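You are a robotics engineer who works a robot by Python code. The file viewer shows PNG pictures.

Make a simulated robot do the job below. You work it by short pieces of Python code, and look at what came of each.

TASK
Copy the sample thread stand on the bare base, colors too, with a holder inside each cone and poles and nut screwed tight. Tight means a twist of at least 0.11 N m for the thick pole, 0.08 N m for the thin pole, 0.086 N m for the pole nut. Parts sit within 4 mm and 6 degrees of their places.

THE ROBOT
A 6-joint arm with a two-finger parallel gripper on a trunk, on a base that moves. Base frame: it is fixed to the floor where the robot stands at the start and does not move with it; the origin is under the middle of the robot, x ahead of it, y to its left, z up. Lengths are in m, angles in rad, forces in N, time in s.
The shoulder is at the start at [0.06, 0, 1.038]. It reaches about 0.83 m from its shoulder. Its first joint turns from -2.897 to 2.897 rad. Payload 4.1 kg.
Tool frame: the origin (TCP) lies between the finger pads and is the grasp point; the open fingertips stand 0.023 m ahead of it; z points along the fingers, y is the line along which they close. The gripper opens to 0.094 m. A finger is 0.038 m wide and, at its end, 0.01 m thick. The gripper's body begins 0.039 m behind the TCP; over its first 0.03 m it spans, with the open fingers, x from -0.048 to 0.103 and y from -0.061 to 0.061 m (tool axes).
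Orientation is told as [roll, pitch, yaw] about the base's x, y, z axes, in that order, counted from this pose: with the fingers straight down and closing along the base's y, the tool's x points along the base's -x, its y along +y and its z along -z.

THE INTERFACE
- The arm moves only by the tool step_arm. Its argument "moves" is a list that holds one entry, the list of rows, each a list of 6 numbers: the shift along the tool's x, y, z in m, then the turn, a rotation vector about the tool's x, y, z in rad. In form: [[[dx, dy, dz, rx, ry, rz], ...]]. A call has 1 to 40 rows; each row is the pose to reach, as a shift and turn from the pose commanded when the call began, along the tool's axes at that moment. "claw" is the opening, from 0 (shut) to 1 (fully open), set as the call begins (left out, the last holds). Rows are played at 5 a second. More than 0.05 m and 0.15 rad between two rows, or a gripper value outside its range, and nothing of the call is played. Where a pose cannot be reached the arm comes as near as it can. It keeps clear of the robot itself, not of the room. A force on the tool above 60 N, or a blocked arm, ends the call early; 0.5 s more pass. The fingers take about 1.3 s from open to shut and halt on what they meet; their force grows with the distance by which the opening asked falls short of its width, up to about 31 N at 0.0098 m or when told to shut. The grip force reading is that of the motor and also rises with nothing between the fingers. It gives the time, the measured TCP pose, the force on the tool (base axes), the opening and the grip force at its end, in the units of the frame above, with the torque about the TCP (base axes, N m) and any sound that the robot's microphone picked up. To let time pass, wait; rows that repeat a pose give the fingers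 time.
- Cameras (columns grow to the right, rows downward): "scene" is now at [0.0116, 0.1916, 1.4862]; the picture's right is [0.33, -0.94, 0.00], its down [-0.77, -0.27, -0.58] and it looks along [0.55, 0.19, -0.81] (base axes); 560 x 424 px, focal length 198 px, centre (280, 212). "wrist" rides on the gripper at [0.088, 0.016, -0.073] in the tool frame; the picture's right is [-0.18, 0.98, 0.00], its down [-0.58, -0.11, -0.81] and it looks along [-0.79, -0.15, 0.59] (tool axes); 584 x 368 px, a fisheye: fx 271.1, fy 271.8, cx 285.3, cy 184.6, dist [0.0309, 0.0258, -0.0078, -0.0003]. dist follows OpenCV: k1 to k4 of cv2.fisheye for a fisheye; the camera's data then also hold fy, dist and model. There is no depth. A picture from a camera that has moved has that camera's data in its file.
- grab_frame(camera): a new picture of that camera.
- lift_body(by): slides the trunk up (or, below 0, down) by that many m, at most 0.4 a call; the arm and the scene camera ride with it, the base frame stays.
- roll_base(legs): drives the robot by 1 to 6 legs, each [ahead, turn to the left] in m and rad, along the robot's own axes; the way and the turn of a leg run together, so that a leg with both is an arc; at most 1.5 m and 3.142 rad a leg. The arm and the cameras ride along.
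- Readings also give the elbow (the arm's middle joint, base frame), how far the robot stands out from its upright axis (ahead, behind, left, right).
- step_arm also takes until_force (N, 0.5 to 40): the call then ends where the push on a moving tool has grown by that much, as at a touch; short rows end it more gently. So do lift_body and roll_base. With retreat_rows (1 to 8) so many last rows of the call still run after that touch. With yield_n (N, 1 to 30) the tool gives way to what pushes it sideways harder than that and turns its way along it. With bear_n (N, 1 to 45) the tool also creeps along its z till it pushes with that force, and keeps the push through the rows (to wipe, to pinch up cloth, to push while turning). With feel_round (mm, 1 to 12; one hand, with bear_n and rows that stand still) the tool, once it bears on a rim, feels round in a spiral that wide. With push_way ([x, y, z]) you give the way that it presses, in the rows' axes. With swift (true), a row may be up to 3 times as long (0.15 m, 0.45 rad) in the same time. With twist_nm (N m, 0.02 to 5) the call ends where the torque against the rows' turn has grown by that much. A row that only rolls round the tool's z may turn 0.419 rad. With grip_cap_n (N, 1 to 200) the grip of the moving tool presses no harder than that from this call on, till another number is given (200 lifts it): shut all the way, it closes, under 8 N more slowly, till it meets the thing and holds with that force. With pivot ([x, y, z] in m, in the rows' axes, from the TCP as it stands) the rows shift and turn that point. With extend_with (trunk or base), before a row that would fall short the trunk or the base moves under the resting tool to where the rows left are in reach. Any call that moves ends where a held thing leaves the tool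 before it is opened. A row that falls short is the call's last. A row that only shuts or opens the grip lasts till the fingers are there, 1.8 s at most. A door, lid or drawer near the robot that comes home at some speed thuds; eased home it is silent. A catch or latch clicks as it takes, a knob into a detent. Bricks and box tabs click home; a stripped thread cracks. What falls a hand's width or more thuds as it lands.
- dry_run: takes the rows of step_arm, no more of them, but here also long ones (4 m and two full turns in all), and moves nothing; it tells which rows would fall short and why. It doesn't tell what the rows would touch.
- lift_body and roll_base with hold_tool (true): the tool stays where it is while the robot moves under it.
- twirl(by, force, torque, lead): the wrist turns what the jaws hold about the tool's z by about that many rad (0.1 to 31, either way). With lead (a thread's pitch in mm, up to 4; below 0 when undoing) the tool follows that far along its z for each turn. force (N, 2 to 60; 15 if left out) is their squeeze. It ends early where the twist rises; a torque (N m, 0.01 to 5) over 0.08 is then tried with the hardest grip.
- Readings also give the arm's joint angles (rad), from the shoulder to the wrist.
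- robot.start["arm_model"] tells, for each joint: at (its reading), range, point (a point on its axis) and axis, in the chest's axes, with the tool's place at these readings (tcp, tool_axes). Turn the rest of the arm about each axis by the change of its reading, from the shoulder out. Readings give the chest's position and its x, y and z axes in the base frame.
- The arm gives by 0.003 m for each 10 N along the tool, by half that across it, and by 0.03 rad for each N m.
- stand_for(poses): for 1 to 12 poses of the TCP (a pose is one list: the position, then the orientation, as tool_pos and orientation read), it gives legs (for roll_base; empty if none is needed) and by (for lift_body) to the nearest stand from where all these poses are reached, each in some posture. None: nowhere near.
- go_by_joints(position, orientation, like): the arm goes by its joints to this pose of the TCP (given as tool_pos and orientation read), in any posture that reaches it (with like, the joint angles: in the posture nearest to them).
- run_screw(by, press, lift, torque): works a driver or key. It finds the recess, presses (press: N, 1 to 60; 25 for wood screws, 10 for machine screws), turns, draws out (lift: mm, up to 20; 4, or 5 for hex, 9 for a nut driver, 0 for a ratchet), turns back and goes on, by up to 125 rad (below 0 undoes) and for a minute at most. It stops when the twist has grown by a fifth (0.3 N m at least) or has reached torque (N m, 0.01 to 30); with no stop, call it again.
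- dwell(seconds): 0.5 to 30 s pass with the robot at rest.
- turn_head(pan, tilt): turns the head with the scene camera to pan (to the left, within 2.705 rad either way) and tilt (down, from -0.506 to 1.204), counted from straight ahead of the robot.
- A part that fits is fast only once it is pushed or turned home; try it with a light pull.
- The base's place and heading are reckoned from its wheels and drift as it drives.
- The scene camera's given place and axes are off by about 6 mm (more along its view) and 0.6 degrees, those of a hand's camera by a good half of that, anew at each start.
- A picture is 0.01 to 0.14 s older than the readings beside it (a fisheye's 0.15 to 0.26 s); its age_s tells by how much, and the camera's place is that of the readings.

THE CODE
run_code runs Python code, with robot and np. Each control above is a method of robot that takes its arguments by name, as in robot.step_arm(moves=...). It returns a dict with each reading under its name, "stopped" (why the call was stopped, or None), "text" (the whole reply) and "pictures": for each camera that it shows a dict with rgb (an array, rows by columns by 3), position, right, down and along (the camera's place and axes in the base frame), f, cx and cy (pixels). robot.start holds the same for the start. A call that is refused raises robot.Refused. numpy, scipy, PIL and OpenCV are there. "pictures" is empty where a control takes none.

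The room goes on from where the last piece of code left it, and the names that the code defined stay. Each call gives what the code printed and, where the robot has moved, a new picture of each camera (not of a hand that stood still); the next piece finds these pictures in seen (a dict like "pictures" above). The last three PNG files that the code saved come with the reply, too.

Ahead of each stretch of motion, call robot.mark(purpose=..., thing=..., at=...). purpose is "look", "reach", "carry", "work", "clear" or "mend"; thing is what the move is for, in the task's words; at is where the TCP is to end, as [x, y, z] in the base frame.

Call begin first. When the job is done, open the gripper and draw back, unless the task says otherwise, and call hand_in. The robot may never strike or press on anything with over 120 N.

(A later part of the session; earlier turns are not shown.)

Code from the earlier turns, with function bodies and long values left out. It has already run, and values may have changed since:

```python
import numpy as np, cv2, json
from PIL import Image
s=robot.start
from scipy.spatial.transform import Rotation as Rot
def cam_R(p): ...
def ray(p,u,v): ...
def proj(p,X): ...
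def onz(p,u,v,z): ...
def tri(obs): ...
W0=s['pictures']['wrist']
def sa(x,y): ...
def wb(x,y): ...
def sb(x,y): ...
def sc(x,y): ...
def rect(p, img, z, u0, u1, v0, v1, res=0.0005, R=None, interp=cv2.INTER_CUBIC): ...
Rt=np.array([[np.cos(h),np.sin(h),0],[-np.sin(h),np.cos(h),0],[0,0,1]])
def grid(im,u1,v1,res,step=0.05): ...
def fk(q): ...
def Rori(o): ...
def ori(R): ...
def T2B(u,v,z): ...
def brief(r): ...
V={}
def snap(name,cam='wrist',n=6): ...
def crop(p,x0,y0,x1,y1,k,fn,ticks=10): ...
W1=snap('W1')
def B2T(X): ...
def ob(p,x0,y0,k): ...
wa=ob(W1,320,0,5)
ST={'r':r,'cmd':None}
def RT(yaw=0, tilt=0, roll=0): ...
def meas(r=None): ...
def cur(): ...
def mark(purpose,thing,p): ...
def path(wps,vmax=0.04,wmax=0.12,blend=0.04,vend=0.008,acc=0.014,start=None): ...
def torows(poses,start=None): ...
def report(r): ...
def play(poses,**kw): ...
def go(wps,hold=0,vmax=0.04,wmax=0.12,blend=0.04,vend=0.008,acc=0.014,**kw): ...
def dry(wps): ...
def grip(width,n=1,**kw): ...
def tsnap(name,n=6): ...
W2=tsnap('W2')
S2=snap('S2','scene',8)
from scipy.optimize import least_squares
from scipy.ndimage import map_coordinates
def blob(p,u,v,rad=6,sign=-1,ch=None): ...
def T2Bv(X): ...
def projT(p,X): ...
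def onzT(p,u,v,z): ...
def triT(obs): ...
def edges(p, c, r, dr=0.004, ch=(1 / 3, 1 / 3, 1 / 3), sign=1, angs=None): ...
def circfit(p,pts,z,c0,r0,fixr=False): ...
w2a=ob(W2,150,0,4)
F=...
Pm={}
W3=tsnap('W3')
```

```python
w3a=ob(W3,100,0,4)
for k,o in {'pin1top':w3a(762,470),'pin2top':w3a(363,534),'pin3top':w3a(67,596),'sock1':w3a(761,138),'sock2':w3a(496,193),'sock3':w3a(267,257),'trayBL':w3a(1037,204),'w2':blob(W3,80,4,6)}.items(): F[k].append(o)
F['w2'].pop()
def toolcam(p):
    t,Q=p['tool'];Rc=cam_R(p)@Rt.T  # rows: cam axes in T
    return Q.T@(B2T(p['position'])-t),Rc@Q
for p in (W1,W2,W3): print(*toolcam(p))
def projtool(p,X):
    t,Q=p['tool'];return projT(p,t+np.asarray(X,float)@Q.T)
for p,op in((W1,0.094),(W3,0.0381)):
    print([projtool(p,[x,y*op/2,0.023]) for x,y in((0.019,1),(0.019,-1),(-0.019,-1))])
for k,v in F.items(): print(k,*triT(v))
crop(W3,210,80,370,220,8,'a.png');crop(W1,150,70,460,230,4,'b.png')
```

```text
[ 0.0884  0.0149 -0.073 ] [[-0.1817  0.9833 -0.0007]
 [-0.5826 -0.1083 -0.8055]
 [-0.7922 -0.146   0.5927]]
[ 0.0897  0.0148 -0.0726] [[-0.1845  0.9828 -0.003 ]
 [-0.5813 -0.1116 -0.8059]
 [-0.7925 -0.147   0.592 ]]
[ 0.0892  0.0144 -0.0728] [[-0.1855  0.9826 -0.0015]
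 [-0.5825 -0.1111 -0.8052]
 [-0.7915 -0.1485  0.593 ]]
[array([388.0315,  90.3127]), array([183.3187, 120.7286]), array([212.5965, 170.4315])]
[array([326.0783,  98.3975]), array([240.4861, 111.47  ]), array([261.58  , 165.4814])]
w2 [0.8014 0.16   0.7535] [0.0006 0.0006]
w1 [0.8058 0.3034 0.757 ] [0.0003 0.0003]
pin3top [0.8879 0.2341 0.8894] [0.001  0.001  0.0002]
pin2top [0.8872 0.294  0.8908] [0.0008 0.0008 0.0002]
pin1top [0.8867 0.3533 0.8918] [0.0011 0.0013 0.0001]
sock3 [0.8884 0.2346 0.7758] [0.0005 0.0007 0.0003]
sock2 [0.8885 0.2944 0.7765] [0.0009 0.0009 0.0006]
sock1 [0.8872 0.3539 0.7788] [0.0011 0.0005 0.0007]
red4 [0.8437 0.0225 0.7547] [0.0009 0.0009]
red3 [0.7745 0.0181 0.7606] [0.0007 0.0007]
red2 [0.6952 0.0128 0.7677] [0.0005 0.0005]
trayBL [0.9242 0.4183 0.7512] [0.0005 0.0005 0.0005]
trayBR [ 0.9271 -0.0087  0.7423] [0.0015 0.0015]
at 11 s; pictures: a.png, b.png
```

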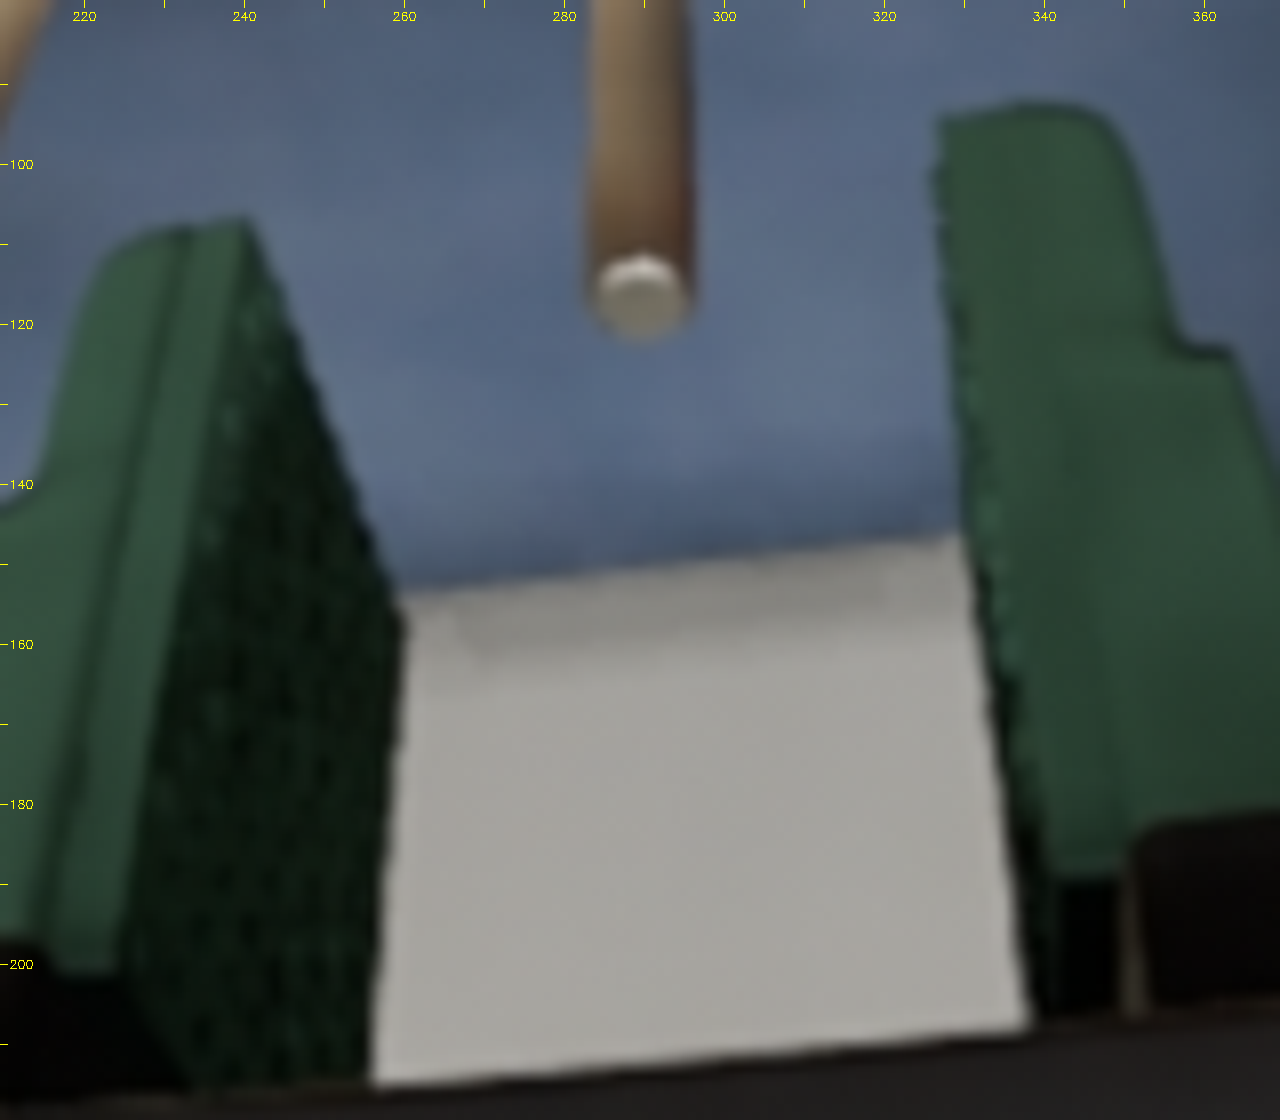

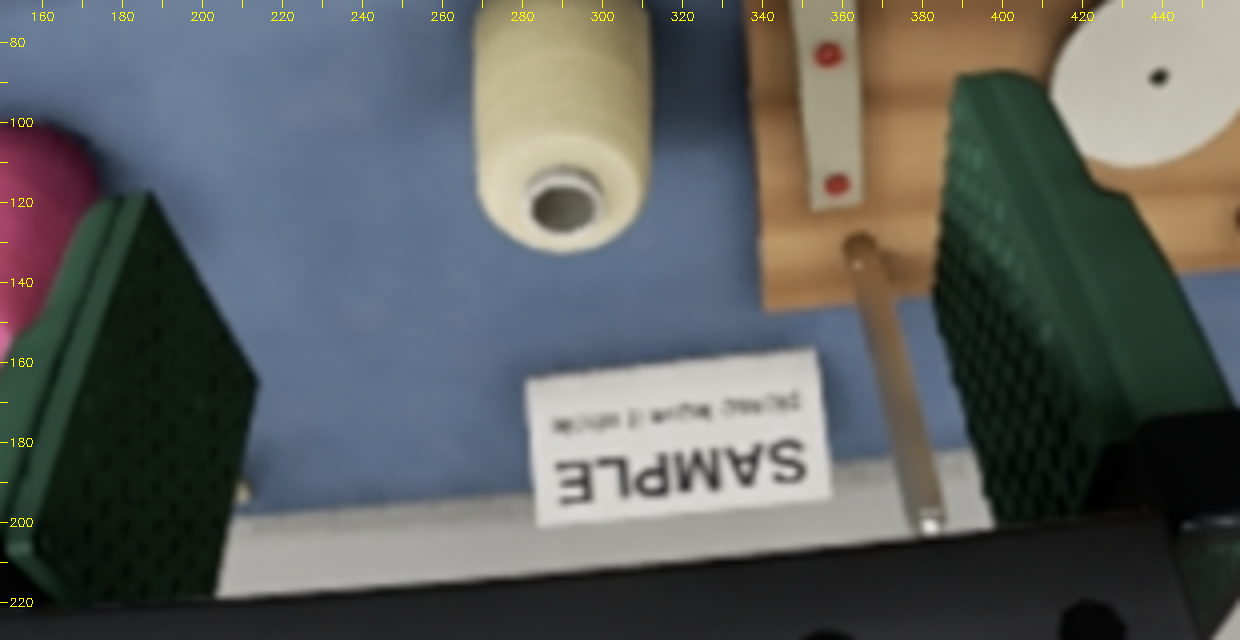

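```python
V['W0']['tool']=meas(s)
def nominal():
    L=[toolcam(p) for k,p in V.items() if 'tool' in p]
    return np.mean([l[0] for l in L],0),Rot.from_matrix(np.array([l[1] for l in L])).mean().as_matrix()
C0t,C0R=nominal();print(C0t,C0R)
CAL=np.zeros(6)
def fix(p,cal=None,d=None):
    cal=CAL if cal is None else cal
    if d is not None: cal=cal+d
    Rc=cam_R(p);u_,_,vt=np.linalg.svd(Rc);Rc=u_@vt
    Rtool=Rc.T@C0R  # tool axes in base
    q=dict(p);Rn=C0R@Rot.from_rotvec(cal[3:]).as_matrix().T@Rtool.T
    q['right'],q['down'],q['along']=Rn;q['position']=np.array(p['position'])+Rtool@cal[:3]
    q['ctool']=(B2T(np.array(p['position'])-Rtool@C0t),Rt@Rtool)
    return q
def camtool(cal=None):
    cal=CAL if cal is None else cal
    q={k:W0[k] for k in('f','fy','cx','cy','dist','model')}
    q['right'],q['down'],q['along']=C0R@Rot.from_rotvec(cal[3:]).as_matrix().T;q['position']=C0t+cal[:3];return q
FING=[((0.019,0.01905,0.023),(326.5,94)),((0.019,-0.01905,0.023),(240,106)),((-0.019,-0.01905,0.023),(260.5,157.5)),
((0.019,0.047,0.023),(389,88.5)),((0.019,-0.047,0.023),(186.5,117.5)),((-0.019,-0.047,0.023),(213.5,165)),((-0.019,0.047,0.023),(383,143))]
SAMEZ=[['w1','w2'],['sock1','sock2','sock3'],['pin1top','pin2top','pin3top'],['trayBL','trayBR']]
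def BA(verbose=True,fs=1.5):
    global CAL,Pm
    names=[k for k in F if len(F[k])>1];views=[]
    for k in names:
        for o in F[k]:
            if not any(o[0] is v for v in views): views.append(o[0])
    vi=lambda p:[i for i,v in enumerate(views) if v is p][0]
    idx={k:[vi(o[0]) for o in F[k]] for k in names}
    X0=np.array([triT([(fix(o[0]),o[1],o[2]) for o in F[k]])[0] for k in names]);nv=len(views)
    def res(x):
        cal=x[:6];D=x[6:6+6*nv].reshape(-1,6);X=x[6+6*nv:].reshape(-1,3);out=[cal[:3]/0.0035,cal[3:]/0.006,(D[:,:3]/0.0004).ravel(),(D[:,3:]/0.0015).ravel()]
        cs=[fix(v,cal,D[i]) for i,v in enumerate(views)]
        for j,k in enumerate(names):
            for o,i in zip(F[k],idx[k]): out.append((projT(cs[i],X[j])-o[1:3])/0.5)
        ct=camtool(cal)
        for X3,uv in FING: out.append((proj(ct,X3)-uv)/fs)
        for g in SAMEZ:
            z=np.array([X[names.index(k),2] for k in g if k in names])
            if len(z)>1: out.append((z-z.mean())/0.0004)
        return np.concatenate(out)
    o=least_squares(res,np.r_[CAL,np.zeros(6*nv),X0.ravel()],loss='soft_l1',x_scale=0.001)
    CAL=o.x[:6];X=o.x[6+6*nv:].reshape(-1,3);D=o.x[6:6+6*nv].reshape(-1,6)
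    cov=np.linalg.inv(o.jac.T@o.jac)
    print('CAL',CAL,'sd',np.sqrt(np.diag(cov))[:6],'rms',np.sqrt(np.mean(o.fun**2)))
    for j,k in enumerate(names):
        Pm[k]=X[j]
        if verbose: print(k,X[j],np.array([np.linalg.norm(projT(fix(ob_[0],CAL,D[i]),X[j])-ob_[1:3]) for ob_,i in zip(F[k],idx[k])]).round(1))
    if verbose: print('fing',[(proj(camtool(),a)-b).round(1) for a,b in FING]);print(D)
    return o
o=BA()
for k in('w1','w2'):
    for p in(W1,W2):
        pts=edges(fix(p),Pm[k],0.047,0.005,ch=(0,0,1));print(k,circfit(fix(p),pts,Pm[k][2],Pm[k],0.049))
print(fix(W3)['ctool'],meas())
```

```text
[ 0.089   0.0147 -0.0732] [[-0.184   0.9829 -0.002 ]
 [-0.5815 -0.1105 -0.806 ]
 [-0.7925 -0.1471  0.5919]]
CAL [ 0.      0.0005 -0.0011  0.0113 -0.0092 -0.0009] sd [0.001  0.0005 0.0011 0.0037 0.0075 0.003 ] rms 0.5865112636595828
w2 [0.8039 0.1564 0.756 ] [0.1 0.1]
w1 [0.8092 0.3007 0.7561] [0.1 0.1]
pin3top [0.89   0.2324 0.8914] [0.1 0.4 0.2]
pin2top [0.8897 0.2926 0.8916] [0.4 0.1 0.1]
pin1top [0.8895 0.3526 0.8916] [0.2 0.9 0.3]
sock3 [0.8913 0.2318 0.7776] [0.3 0.2 0.1]
sock2 [0.891  0.2921 0.7777] [0.7 0.6 0.3]
sock1 [0.8905 0.3522 0.7777] [0.6 0.5 0.7]
red4 [0.8459 0.0191 0.7599] [0. 0.]
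red3 [0.7767 0.0146 0.7653] [0. 0.]
red2 [0.6974 0.0094 0.7719] [0. 0.]
trayBL [0.9287 0.4168 0.7494] [0.4 0.4 0.2]
trayBR [ 0.9286 -0.0118  0.7493] [0.3 0.3]
fing [array([-0.9, -0.7]), array([ 0.6, -0.3]), array([0.9, 2.3]), array([-0.2, -1.3]), array([-0.5, -1.1]), array([1.2, 0.8]), array([-0.5,  3.5])]
[[ 0.      0.0001  0.0001 -0.0005  0.0004 -0.0001]
 [-0.     -0.0002 -0.0003  0.0029 -0.0001  0.0002]
 [ 0.      0.0001  0.0002 -0.0006 -0.0004 -0.0001]]
w1 (array([0.8095, 0.3005, 0.0476]), np.float64(0.00026345475867867174))
w1 (array([0.8093, 0.3017, 0.0471]), np.float64(8.580152747591357e-05))
w2 (array([0.8041, 0.1559, 0.0476]), np.float64(0.0001807652316261621))
w2 (array([0.8036, 0.1577, 0.0471]), np.float64(8.111100344853489e-05))
(array([0.8846, 0.3531, 0.9309]), array([[-1.    , -0.0005, -0.0054],
       [-0.0005,  1.    , -0.0043],
       [ 0.0054, -0.0043, -1.    ]])) (array([0.8848, 0.3535, 0.9314]), array([[-1.   , -0.002, -0.004],
       [-0.002,  1.   , -0.004],
       [ 0.004, -0.004, -1.   ]]))
at 11 s; pictures: none, as the robot has not moved
```

```python
def sync(p=None):
    # take the measured pose as the present one
    if p is None: ST['cmd']=meas();return
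    a=meas();b=fix(p)['ctool'];ST['cmd']=((a[0]+b[0])/2,Rot.from_matrix(np.array([a[1],b[1]])).mean().as_matrix())
sync(W3)
mark('reach','spool pin',(0.890,0.3524,0.875))
go([((0.890,0.3524,0.875),RT())],claw=0.22)
grip(0)
W4=tsnap('W4');crop(W4,200,0,380,230,5,'a.png');print(fix(W4)['ctool'])
```

```text
t 12.3 stop None p [0.8922 0.3525 0.8729] rpy [0.005 0.002 0.002] F [-0.5335 -0.3541  0.    ] Tq [ 0.0286 -0.0092 -0.01  ] open 0.0208 ff 0.0 chestz 1.0388
   > joints allow a turn about the tool's z of: [2.618, -3.316]
t 13.1 stop None p [0.8904 0.353  0.8739] rpy [ 0.002 -0.006  0.001] F [ 0.4494 -0.564   1.6   ] Tq [-0.0343 -0.0415 -0.01  ] open 0.0071 ff 30.9 chestz 1.0388
   > mean force: [0.03, -0.29, 0.37]
   > joints allow a turn about the tool's z of: [2.618, -3.316]
(array([0.8922, 0.3522, 0.8727]), array([[-1.    , -0.0003,  0.0048],
       [-0.0003,  1.    ,  0.0004],
       [-0.0048,  0.0004, -1.    ]]))
at 13 s; pictures: scene, wrist, a.png
```

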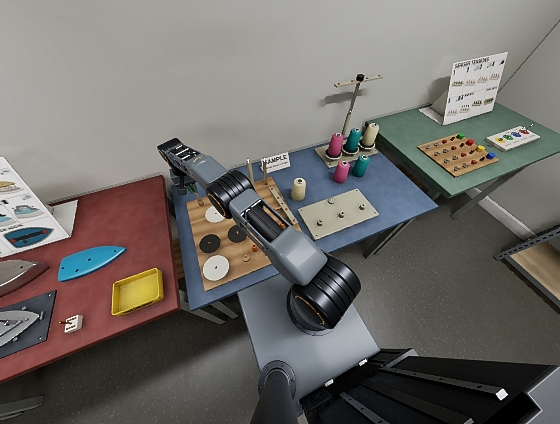

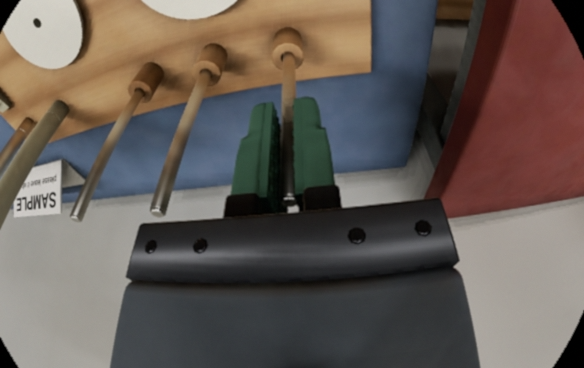

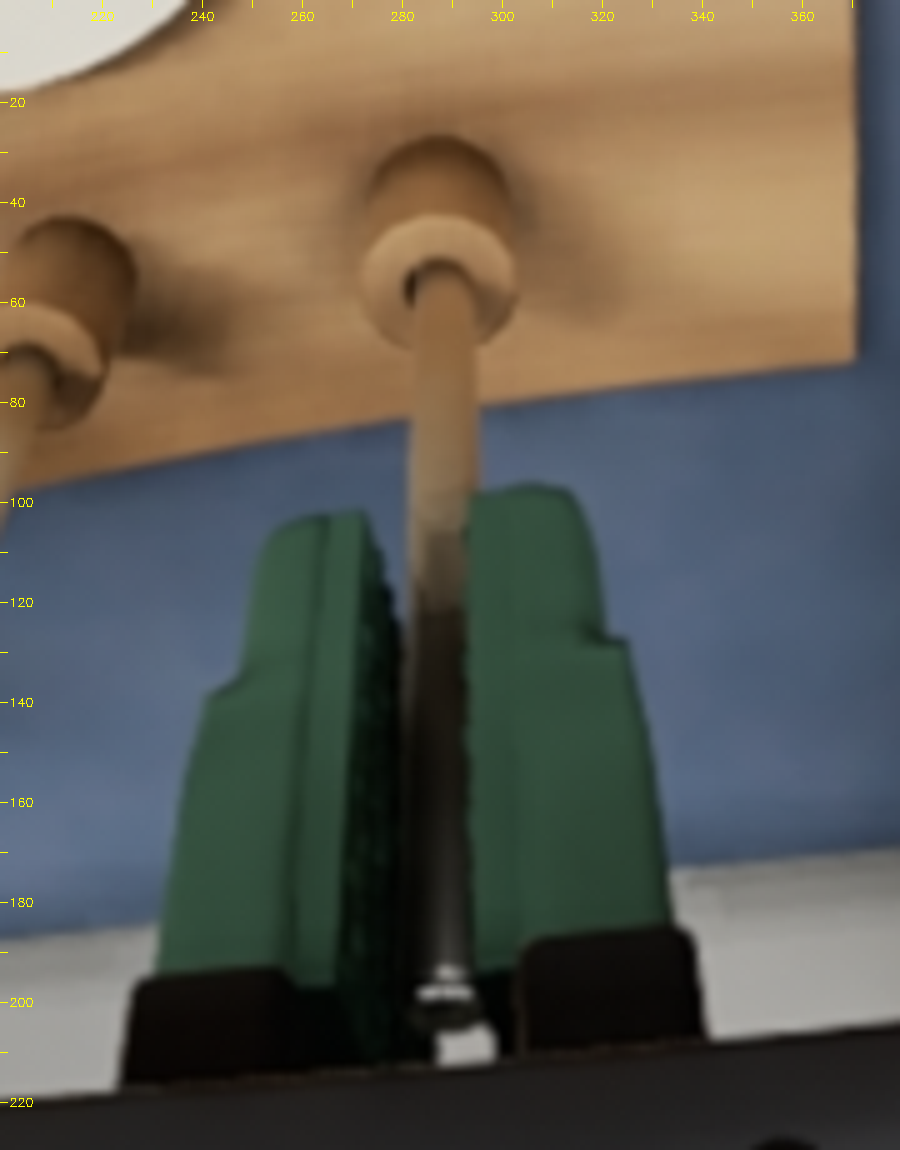

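```python
def fx(o): return (fix(o[0]),o[1],o[2])
wb1=ob(W1,50,0,5)
bR1=blob(*wb1(216,87),6);bR0=blob(V['W0'],*wb(822,358)[1:],3);bL0=blob(V['W0'],*wb(1127,260)[1:],3)
print(triT([fx(bR1),fx(bR0)]))
print('BL',triT([fx(wb1(1240,118)),fx((V['W0'],)+wb(1167,322)[1:])]),'BR',triT([fx(wb1(311,362)),fx((V['W0'],)+wb(816,428)[1:])]))
for z in(0.765,0.77,0.775):
    print(z,onzT(*fx(bR1),z),onzT(*fx(bR0),z),onzT(*fx(bL0),z),onzT(*fx(wb1(686,222)),z))
w4a=ob(W4,200,0,5)
for k,o in {'sock1':w4a(439,283),'sock2':(W4,205.5,74.5),'trayBL':w4a(857,360),'w2':blob(W4,37.5,23,7),'pin2top':(W4,158,211.5),'pin3top':(W4,76.5,218)}.items(): F[k].append(o)
o=BA()
```

```text
(array([ 0.5847, -0.332 ,  0.7621]), array([0.0045, 0.0045]))
BL (array([ 0.684 , -0.0636,  0.7434]), array([0.0054, 0.0054])) BR (array([ 0.6836, -0.3744,  0.7403]), array([0.0044, 0.0044]))
0.765 [ 0.5823 -0.3244  0.765 ] [ 0.5863 -0.335   0.765 ] [ 0.5886 -0.1078  0.765 ] [ 0.6678 -0.2088  0.765 ]
0.77 [ 0.5817 -0.3203  0.77  ] [ 0.5813 -0.3335  0.77  ] [ 0.5836 -0.1097  0.77  ] [ 0.666  -0.2064  0.77  ]
0.775 [ 0.5811 -0.3163  0.775 ] [ 0.5763 -0.3321  0.775 ] [ 0.5785 -0.1115  0.775 ] [ 0.6642 -0.204   0.775 ]
CAL [ 0.0002  0.0007 -0.0009  0.0136 -0.0113 -0.0007] sd [0.0009 0.0005 0.001  0.0033 0.006  0.0028] rms 0.616861476389996
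w2 [0.8046 0.156  0.7551] [0.2 0.2 0.2]
w1 [0.8099 0.3004 0.7552] [0.2 0.1]
pin3top [0.8907 0.2323 0.8912] [0.3 0.5 0.4 0.4]
pin2top [0.8901 0.2925 0.8913] [0.3 0.1 0.2 0.2]
pin1top [0.8897 0.3525 0.8913] [0.2 0.8 0.3]
sock3 [0.8918 0.2313 0.7777] [0.4 0.3 0.1]
sock2 [0.8917 0.2914 0.7778] [0.6 0.6 0.7 0.4]
sock1 [0.8905 0.3515 0.7777] [0.7 0.6 0.5 0.2]
red4 [0.8464 0.0186 0.7601] [0. 0.]
red3 [0.7771 0.0141 0.7655] [0.1 0. ]
red2 [0.6978 0.0089 0.7719] [0.1 0. ]
trayBL [0.9287 0.4157 0.7497] [0.4 0.5 0.2 0.4]
trayBR [ 0.9293 -0.0125  0.7496] [0.3 0.3]
fing [array([-0.9, -0.6]), array([ 0.6, -0.3]), array([0.9, 2.2]), array([-0.1, -1.1]), array([-0.6, -1.2]), array([1.2, 0.6]), array([-0.5,  3.6])]
[[ 0.0001  0.      0.     -0.0007  0.0005 -0.0001]
 [-0.0001 -0.0003 -0.0001  0.0029 -0.0001  0.0003]
 [ 0.0002  0.0001 -0.0003 -0.0007 -0.0003  0.0003]
 [-0.0002  0.0001  0.0006  0.0003 -0.0002 -0.0005]]
at 13 s; pictures: none, as the robot has not moved
```

```python
mark('carry','spool pin',(0.582,-0.321,0.88))
go([((0.890,0.3524,0.928),RT()),((0.72,0.22,0.96),RT()),((0.59,-0.16,0.945),RT())],blend=0.02,acc=0.01)
W5=tsnap('W5');S5=snap('S5','scene',6);crop(W5,120,0,420,200,4,'a.png');print(fix(W5)['ctool'])
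```

```text
t 17.7 stop None p [ 0.5927 -0.1622  0.9388] rpy [ 0.004 -0.004  0.001] F [0.6897 0.5141 0.3   ] Tq [0.0251 0.0129 0.02  ] open 0.0072 ff 31.5 chestz 1.0388
   > joints allow a turn about the tool's z of: [3.665, -2.269]
(array([ 0.5919, -0.1602,  0.9396]), array([[-1.    ,  0.0001,  0.0031],
       [ 0.0001,  1.    ,  0.0022],
       [-0.0031,  0.0022, -1.    ]]))
at 18 s; pictures: scene, wrist, a.png
```

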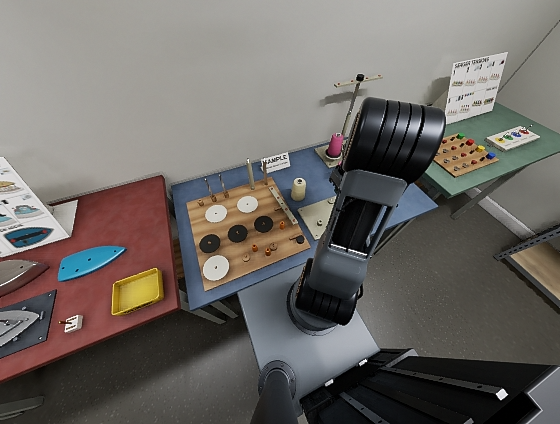

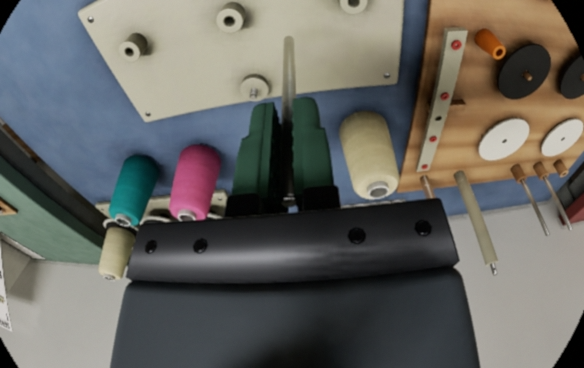

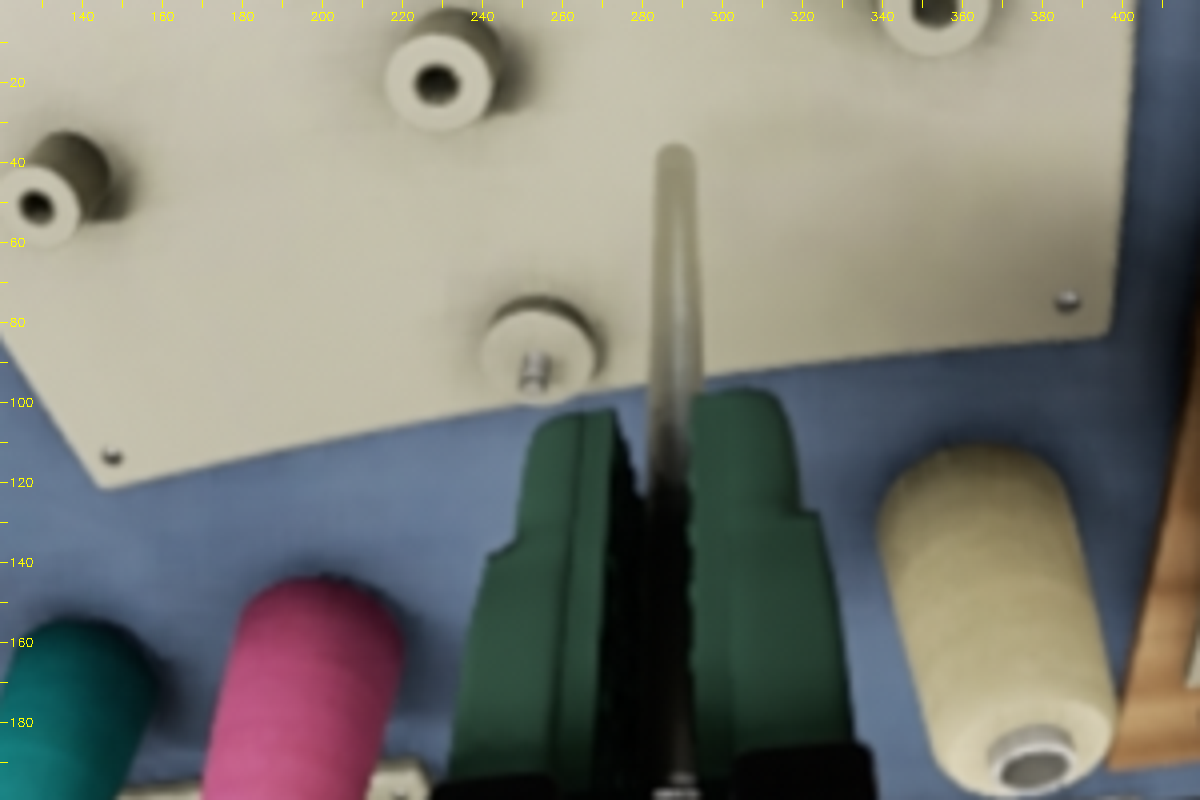

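```python
w5a=ob(W5,120,0,4)
F['bossR']=[bR1,blob(*w5a(37,206),7)]
F['scBL']=[blob(*wb1(1240,118),5),blob(*w5a(1067,300),5)];F['scBR']=[blob(*wb1(311,362),4),blob(*w5a(112,457),4)]
F['cBL']=[wb1(1301,153),w5a(1111,334)];F['cBR']=[wb1(307,402),w5a(102,491)]
F['creamtop']=[wb1(1205,609),w5a(1035,768)]
F['red2'].append(blob(W5,445,96,6,1,(1,-1,0)));F['red3'].append(blob(W5,433,139,5,1,(1,-1,0)));F['red4'].append(blob(W5,425,167,4,1,(1,-1,0)))
F['barhole']=[blob(*wa(175,306),5),blob(W5,438,119,4),blob(W2,100,37,6)]
F['w2'].append(blob(W5,505,140,3));F['w1'].append(blob(W5,566,138,3))
SAMEZ+=[['scBL','scBR'],['cBL','cBR']]
o=BA()
def tip_tool(u,v,z):
    return onz(camtool(),u,v,z)
for z in(0.115,0.12,0.125): print(z,tip_tool(288,35.2,z))
print('sock in tool',tip_tool(287.6,56.2,0.095),'top',tip_tool(288.3,200,-0.018))
print('bossM',onzT(*fx(blob(*w5a(436,84),9)),Pm['bossR'][2]))
```

```text
CAL [ 0.0003  0.0006 -0.0007  0.0128 -0.0129 -0.0014] sd [0.0009 0.0005 0.001  0.003  0.0055 0.0021] rms 0.6048117249220156
w2 [0.805  0.1557 0.7545] [0.1 0.2 0.2 0. ]
w1 [0.8103 0.3005 0.7546] [0.  0.1 0.2]
pin3top [0.8909 0.2321 0.891 ] [0.2 0.5 0.4 0.4]
pin2top [0.8903 0.2924 0.8911] [0.3 0.1 0.2 0.1]
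pin1top [0.8899 0.3525 0.8911] [0.1 0.8 0.3]
sock3 [0.8923 0.2312 0.7772] [0.5 0.3 0.1]
sock2 [0.8922 0.2913 0.7772] [0.7 0.7 0.7 0.4]
sock1 [0.891  0.3516 0.7772] [0.7 0.6 0.5 0.2]
red4 [0.8474 0.0177 0.7588] [0.2 0.1 0.2]
red3 [0.7777 0.0132 0.7641] [0.3 0.1 0.2]
red2 [0.698  0.0081 0.7706] [0.2 0.1 0.2]
trayBL [0.9295 0.4161 0.7488] [0.5 0.7 0.2 0.4]
trayBR [ 0.9303 -0.0132  0.7487] [0.3 0.3]
bossR [ 0.5825 -0.3266  0.7644] [0.1 0.1]
scBL [ 0.6813 -0.0601  0.7473] [0.2 0.1]
scBR [ 0.6793 -0.3657  0.7473] [0.2 0.2]
cBL [ 0.6926 -0.0453  0.7464] [0.1 0.1]
cBR [ 0.6919 -0.378   0.7464] [0.6 0.4]
creamtop [ 0.7674 -0.0851  0.8461] [0.3 0.2]
barhole [0.7376 0.0106 0.7654] [0.3 0.3 0.1]
fing [array([-0.9, -0.6]), array([ 0.6, -0.3]), array([0.8, 2.1]), array([-0.1, -1.1]), array([-0.6, -1.2]), array([1.1, 0.6]), array([-0.6,  3.6])]
[[ 0.0004 -0.0003 -0.0002  0.001   0.0013  0.0007]
 [-0.0001 -0.0004  0.      0.003   0.0002  0.0006]
 [ 0.0002  0.0002 -0.0002 -0.0008 -0.0003  0.0002]
 [-0.0002  0.0005  0.     -0.0028 -0.0009 -0.0011]
 [-0.0002  0.0001  0.0005  0.0002 -0.0003 -0.0006]]
0.115 [0.0088 0.0007 0.115 ]
0.12 [0.0067 0.0003 0.12  ]
0.125 [ 0.0046 -0.0001  0.125 ]
sock in tool [ 0.0021 -0.0008  0.095 ] top [ 0.0019 -0.0003 -0.018 ]
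bossM [ 0.5828 -0.2144  0.7644]
at 18 s; pictures: none, as the robot has not moved
```

```python
sync(W5)
go([((0.5845,-0.3266,0.925),RT()),((0.5845,-0.3266,0.898),RT())])
W6=tsnap('W6');crop(W6,240,0,340,100,10,'a.png',5);print(fix(W6)['ctool'])
```

```text
t 19.6 stop None p [ 0.5853 -0.3248  0.8993] rpy [-0.005  0.002  0.001] F [-0.4382 -0.3846  2.5   ] Tq [-0.0449  0.0564  0.01  ] open 0.0072 ff 31.2 chestz 1.0389
   > joints allow a turn about the tool's z of: [3.84, -1.92]
(array([ 0.5852, -0.326 ,  0.8992]), array([[-1.    , -0.0013, -0.0026],
       [-0.0013,  1.    , -0.0072],
       [ 0.0026, -0.0072, -1.    ]]))
at 20 s; pictures: scene, wrist, a.png
```

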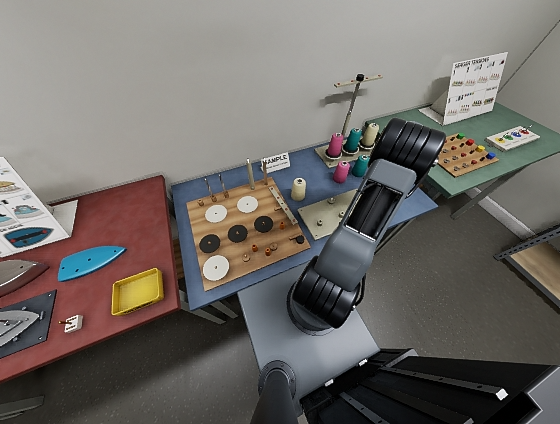

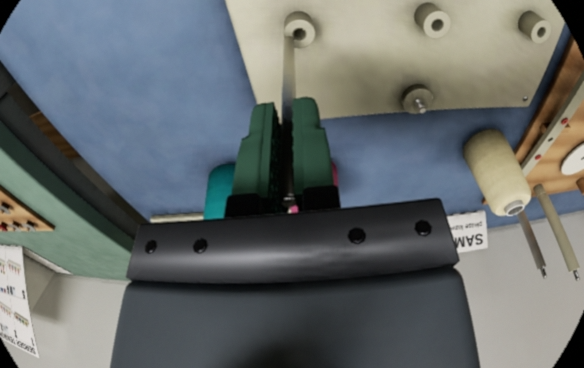

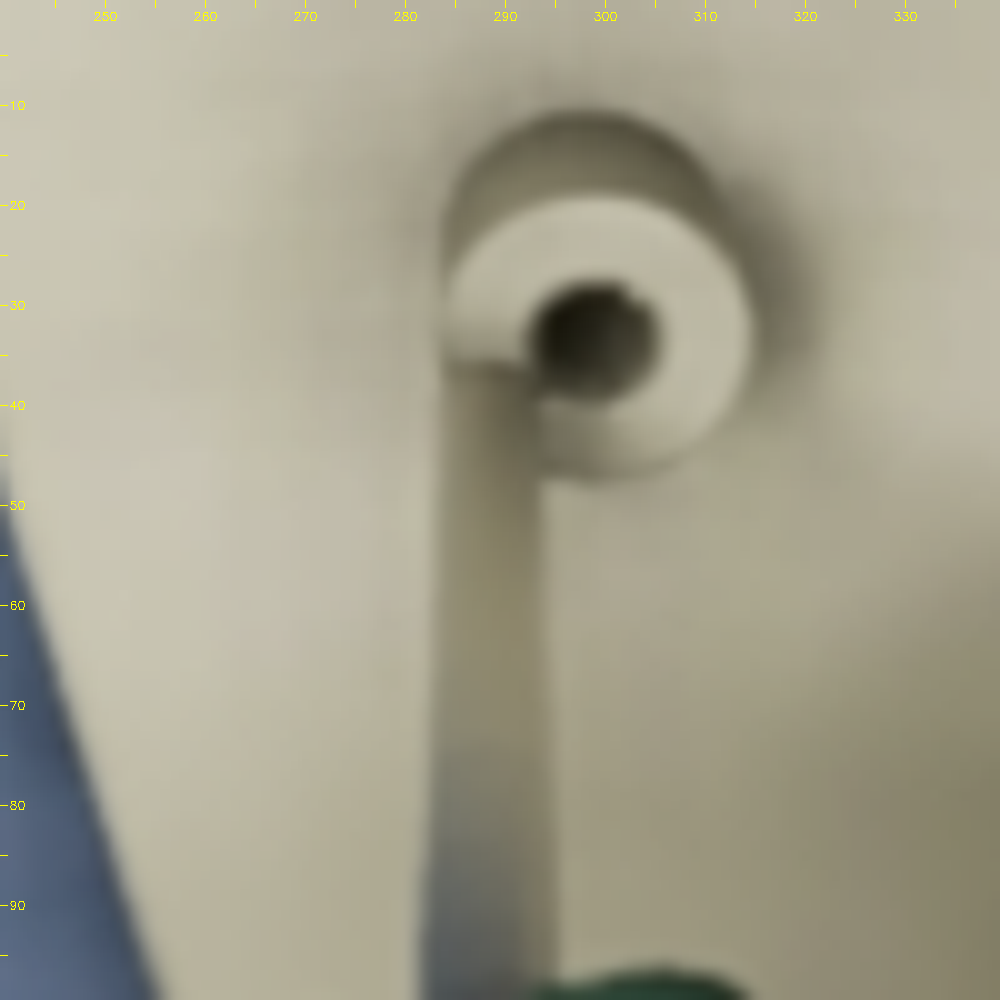

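```python
F['bossR'].append((W6,298.7,33.3))
F['bossM']=[blob(*w5a(436,84),9),blob(W6,437,25,8)]
F['scBL'].append(blob(W6,525.5,99,3))
F['creamtop'].append((W6,514,210))
crop(W6,380,0,584,140,6,'a.png');crop(W5,60,0,380,130,4,'b.png')
SAMEZ.append(['bossR','bossM','bossL'])
o=BA()
print(fix(W6)['ctool'][0])
```

```text
CAL [ 0.0001  0.0006 -0.001   0.0116 -0.0103 -0.0003] sd [0.0008 0.0004 0.001  0.0024 0.0045 0.0015] rms 0.6058648622723067
w2 [0.8045 0.1559 0.7545] [0.1 0.2 0.3 0.1]
w1 [0.8099 0.3006 0.7547] [0.1 0.1 0.3]
pin3top [0.8908 0.232  0.8908] [0.2 0.5 0.4 0.4]
pin2top [0.8903 0.2923 0.8909] [0.3 0.1 0.2 0.1]
pin1top [0.8901 0.3524 0.891 ] [0.1 0.8 0.3]
sock3 [0.8919 0.2312 0.7769] [0.5 0.3 0.1]
sock2 [0.8919 0.2914 0.777 ] [0.7 0.7 0.7 0.4]
sock1 [0.8907 0.3517 0.777 ] [0.7 0.6 0.6 0.2]
red4 [0.8465 0.0179 0.7587] [0.1 0.  0.1]
red3 [0.777  0.0135 0.7641] [0.2 0.1 0.1]
red2 [0.6974 0.0084 0.7708] [0.1 0.1 0.1]
trayBL [0.9294 0.4163 0.7484] [0.4 0.7 0.2 0.4]
trayBR [ 0.9294 -0.0131  0.7484] [0.3 0.3]
bossR [ 0.58   -0.3189  0.7734] [0.4 0.5 0.1]
scBL [ 0.6797 -0.0599  0.7491] [0.2 0.1 0.2]
scBR [ 0.6775 -0.3631  0.7491] [0.1 0.1]
cBL [ 0.6913 -0.0451  0.7477] [0.1 0.1]
cBR [ 0.6903 -0.3757  0.7477] [0.4 0.3]
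creamtop [ 0.7666 -0.0848  0.8459] [0.1 0.4 0.3]
barhole [0.7369 0.0108 0.7655] [0.2 0.2 0.1]
bossM [ 0.5806 -0.2101  0.7734] [0.3 0.2]
fing [array([-0.9, -0.7]), array([ 0.6, -0.3]), array([0.9, 2.3]), array([-0.2, -1.3]), array([-0.6, -1.1]), array([1.2, 0.8]), array([-0.5,  3.5])]
[[ 0.0005 -0.0003 -0.0002  0.0009  0.0013  0.0007]
 [-0.0001 -0.0004 -0.      0.0034  0.0002  0.0006]
 [ 0.0002  0.0002 -0.0002 -0.0007 -0.0002  0.0002]
 [-0.0006  0.0008  0.0001 -0.0027 -0.0008 -0.0026]
 [-0.0002  0.0001  0.0005  0.0003 -0.0004 -0.0005]
 [ 0.0001 -0.0001 -0.0001 -0.0001 -0.0001  0.0005]]
[ 0.5852 -0.326   0.8992]
at 20 s; pictures: a.png, b.png
```

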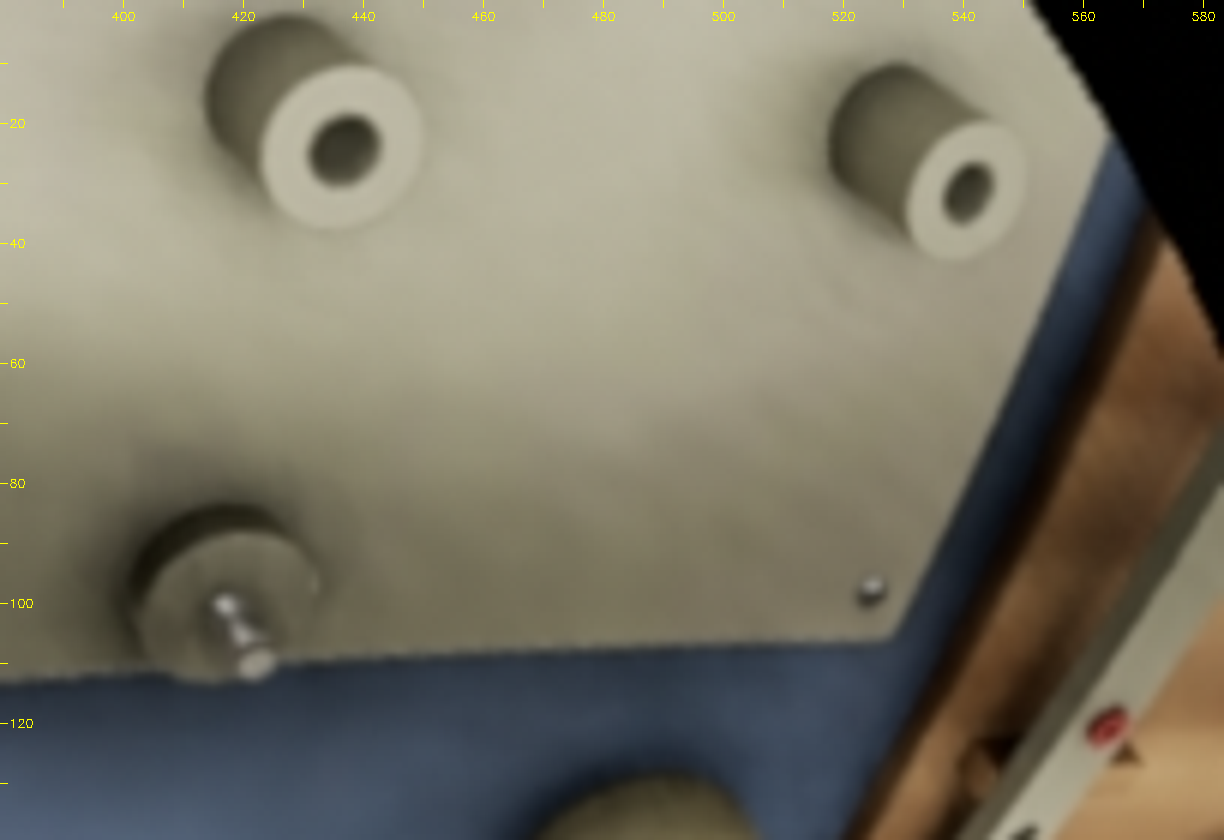

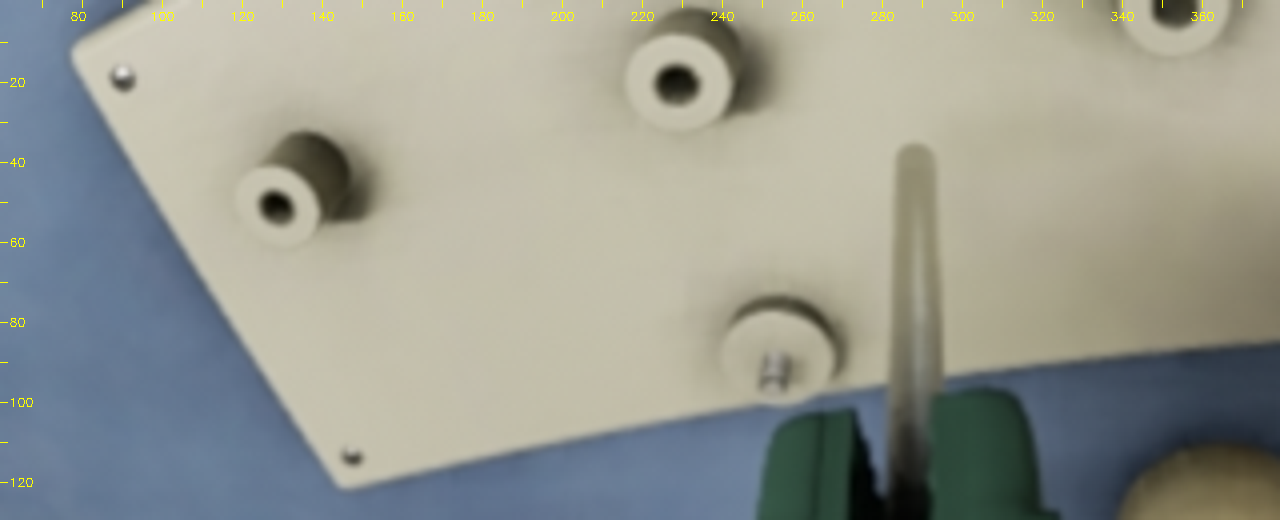

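```python
F['bossL']=[blob(W6,540.7,31.6,7),(W5,352.7,1.2)]
hole=tip_tool(298.7,33.3,0.8992-0.7734);tip=tip_tool(288.3,35.5,0.123)-[0.0033,0,0]
print(hole,tip)
p,Q=cur();d=Q@(hole-tip);print(d)
tgt=p+[d[0],d[1],0]
mark('work','spool pin',tgt-[0,0,0.026])
go([(tgt,None)],vmax=0.006,vend=0.003)
r=go([(tgt-[0,0,0.036],None)],vmax=0.004,vend=0.004,until_force=6)
W7=tsnap('W7');crop(W7,240,0,340,100,8,'a.png',5);print(fix(W7)['ctool'])
```

```text
[0.0047 0.0082 0.1258] [0.0021 0.0004 0.123 ]
[-0.0026  0.0078 -0.0028]
t 20.3 stop None p [ 0.5811 -0.3164  0.8995] rpy [-0.     0.002 -0.   ] F [-0.5067  0.0573  0.3   ] Tq [ 0.0194 -0.0377 -0.02  ] open 0.0072 ff 31.0 chestz 1.0387
   > joints allow a turn about the tool's z of: [3.84, -1.92]
t 22.5 stop stopped in row 8: the force on the tool changed by as much as was asked; the commanded pose now lies on the row's line, as far along as the tool got p [ 0.5817 -0.3182  0.8782] rpy [-0.002  0.002 -0.   ] F [-0.1905  0.061   0.7   ] Tq [-0.0282 -0.0225 -0.04  ] open 0.0072 ff 31.3 chestz 1.0387
   > joints allow a turn about the tool's z of: [3.84, -1.92]
   > stopped in row 8: the force on the tool changed by as much as was asked; the commanded pose now lies on the row's line, as far along as the tool got
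(array([ 0.5821, -0.3171,  0.8773]), array([[-1.    , -0.0018, -0.001 ],
       [-0.0018,  1.    , -0.0027],
       [ 0.001 , -0.0027, -1.    ]]))
at 22 s; pictures: scene, wrist, a.png
```

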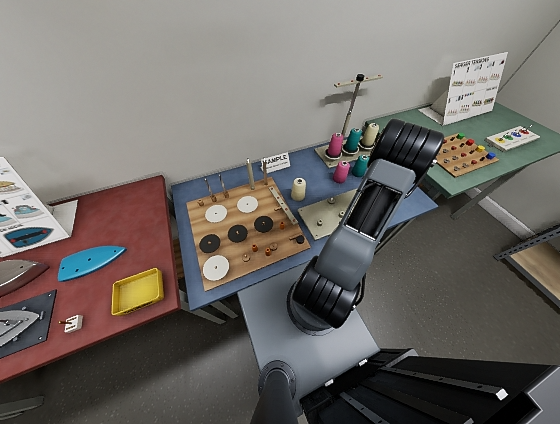

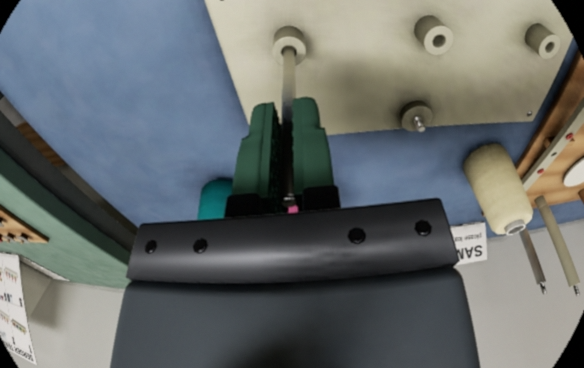

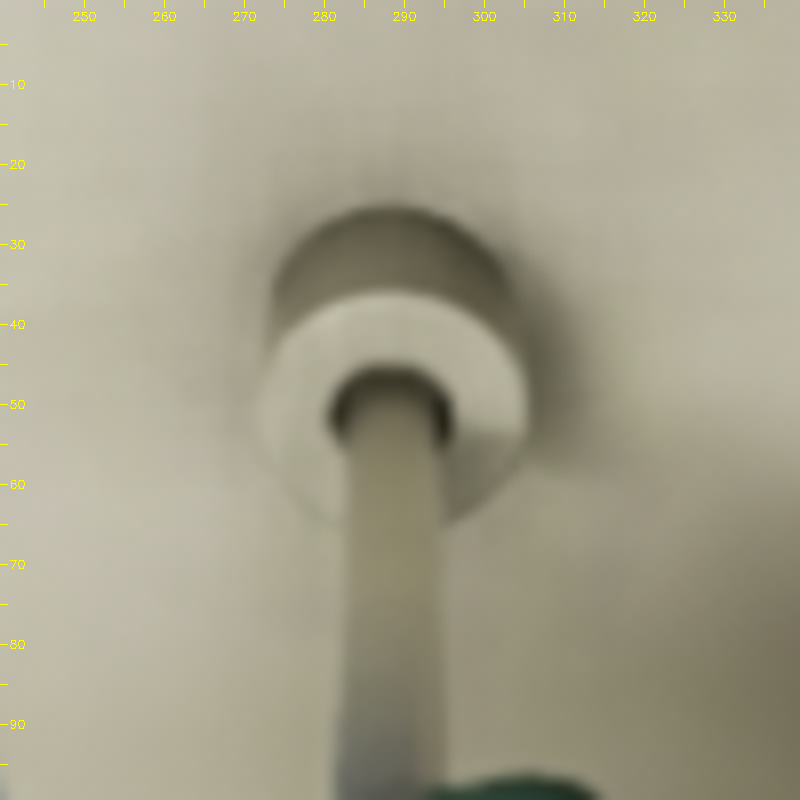

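```python
sync(W7)
p,Q=cur()
r=go([(p-[0,0,0.016],None)],vmax=0.002,vend=0.002,until_force=24)
W8=tsnap('W8');print(fix(W8)['ctool'])
a=crop(W7,250,20,330,220,5,'a.png');b=crop(W8,250,20,330,220,5,'a.png');Image.fromarray(np.hstack([a,b])).save('a.png')
```

```text
t 24.6 stop stopped in row 8: the force on the tool changed by as much as was asked; the commanded pose now lies on the row's line, as far along as the tool got p [ 0.5818 -0.3184  0.8779] rpy [-0.002  0.001 -0.   ] F [0.2515 0.1295 3.    ] Tq [-0.0183 -0.0571  0.02  ] open 0.0072 ff 31.1 chestz 1.0385
   > joints allow a turn about the tool's z of: [3.84, -1.92]
   > stopped in row 8: the force on the tool changed by as much as was asked; the commanded pose now lies on the row's line, as far along as the tool got
(array([ 0.5814, -0.3182,  0.8771]), array([[-1.    , -0.0017,  0.0026],
       [-0.0017,  1.    , -0.004 ],
       [-0.0026, -0.004 , -1.    ]]))
at 25 s; pictures: scene, wrist, a.png
```

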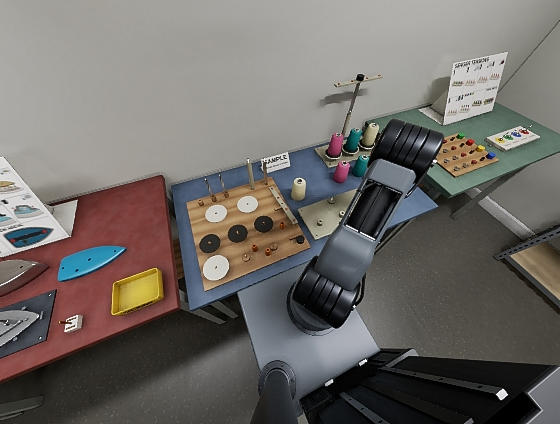

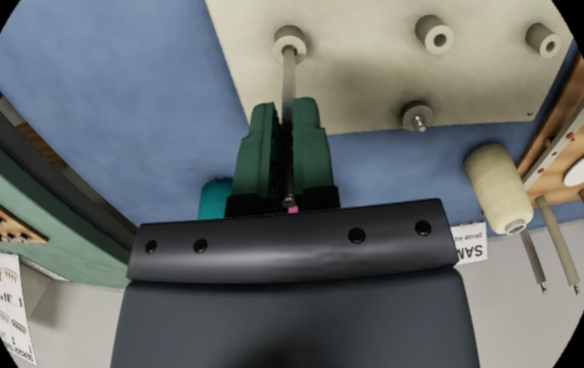

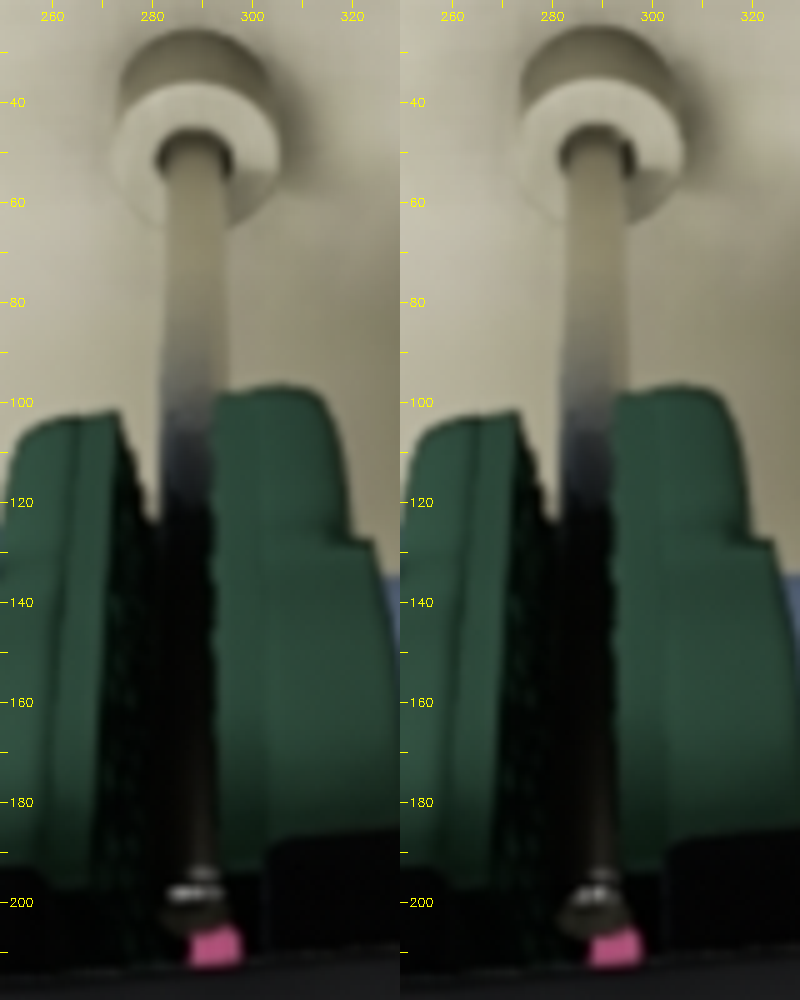

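```python
sync(W8)
p,Q=cur()
r=go([(p+[0,0,0.005],None)],vmax=0.001,vend=0.001,until_force=4,hold=2)
W9=tsnap('W9');print(fix(W9)['ctool'])
a=crop(W8,250,20,330,220,5,'a.png');b=crop(W9,250,20,330,220,5,'a.png');Image.fromarray(np.hstack([a,b])).save('a.png')
crop(W5,85,190,215,290,9,'b.png')
```

```text
t 26.4 stop None p [ 0.5808 -0.3178  0.8798] rpy [-0.     0.001 -0.   ] F [ 0.4457 -0.2478 -0.3   ] Tq [-0.0145 -0.1109 -0.01  ] open 0.0072 ff 31.0 chestz 1.0388
   > mean force: [0.87, 0.14, -0.32]
   > joints allow a turn about the tool's z of: [3.84, -1.92]
(array([ 0.5814, -0.318 ,  0.8807]), array([[-1.    ,  0.0002,  0.0027],
       [ 0.0002,  1.    , -0.0038],
       [-0.0027, -0.0038, -1.    ]]))
at 26 s; pictures: scene, wrist, a.png, b.png
```

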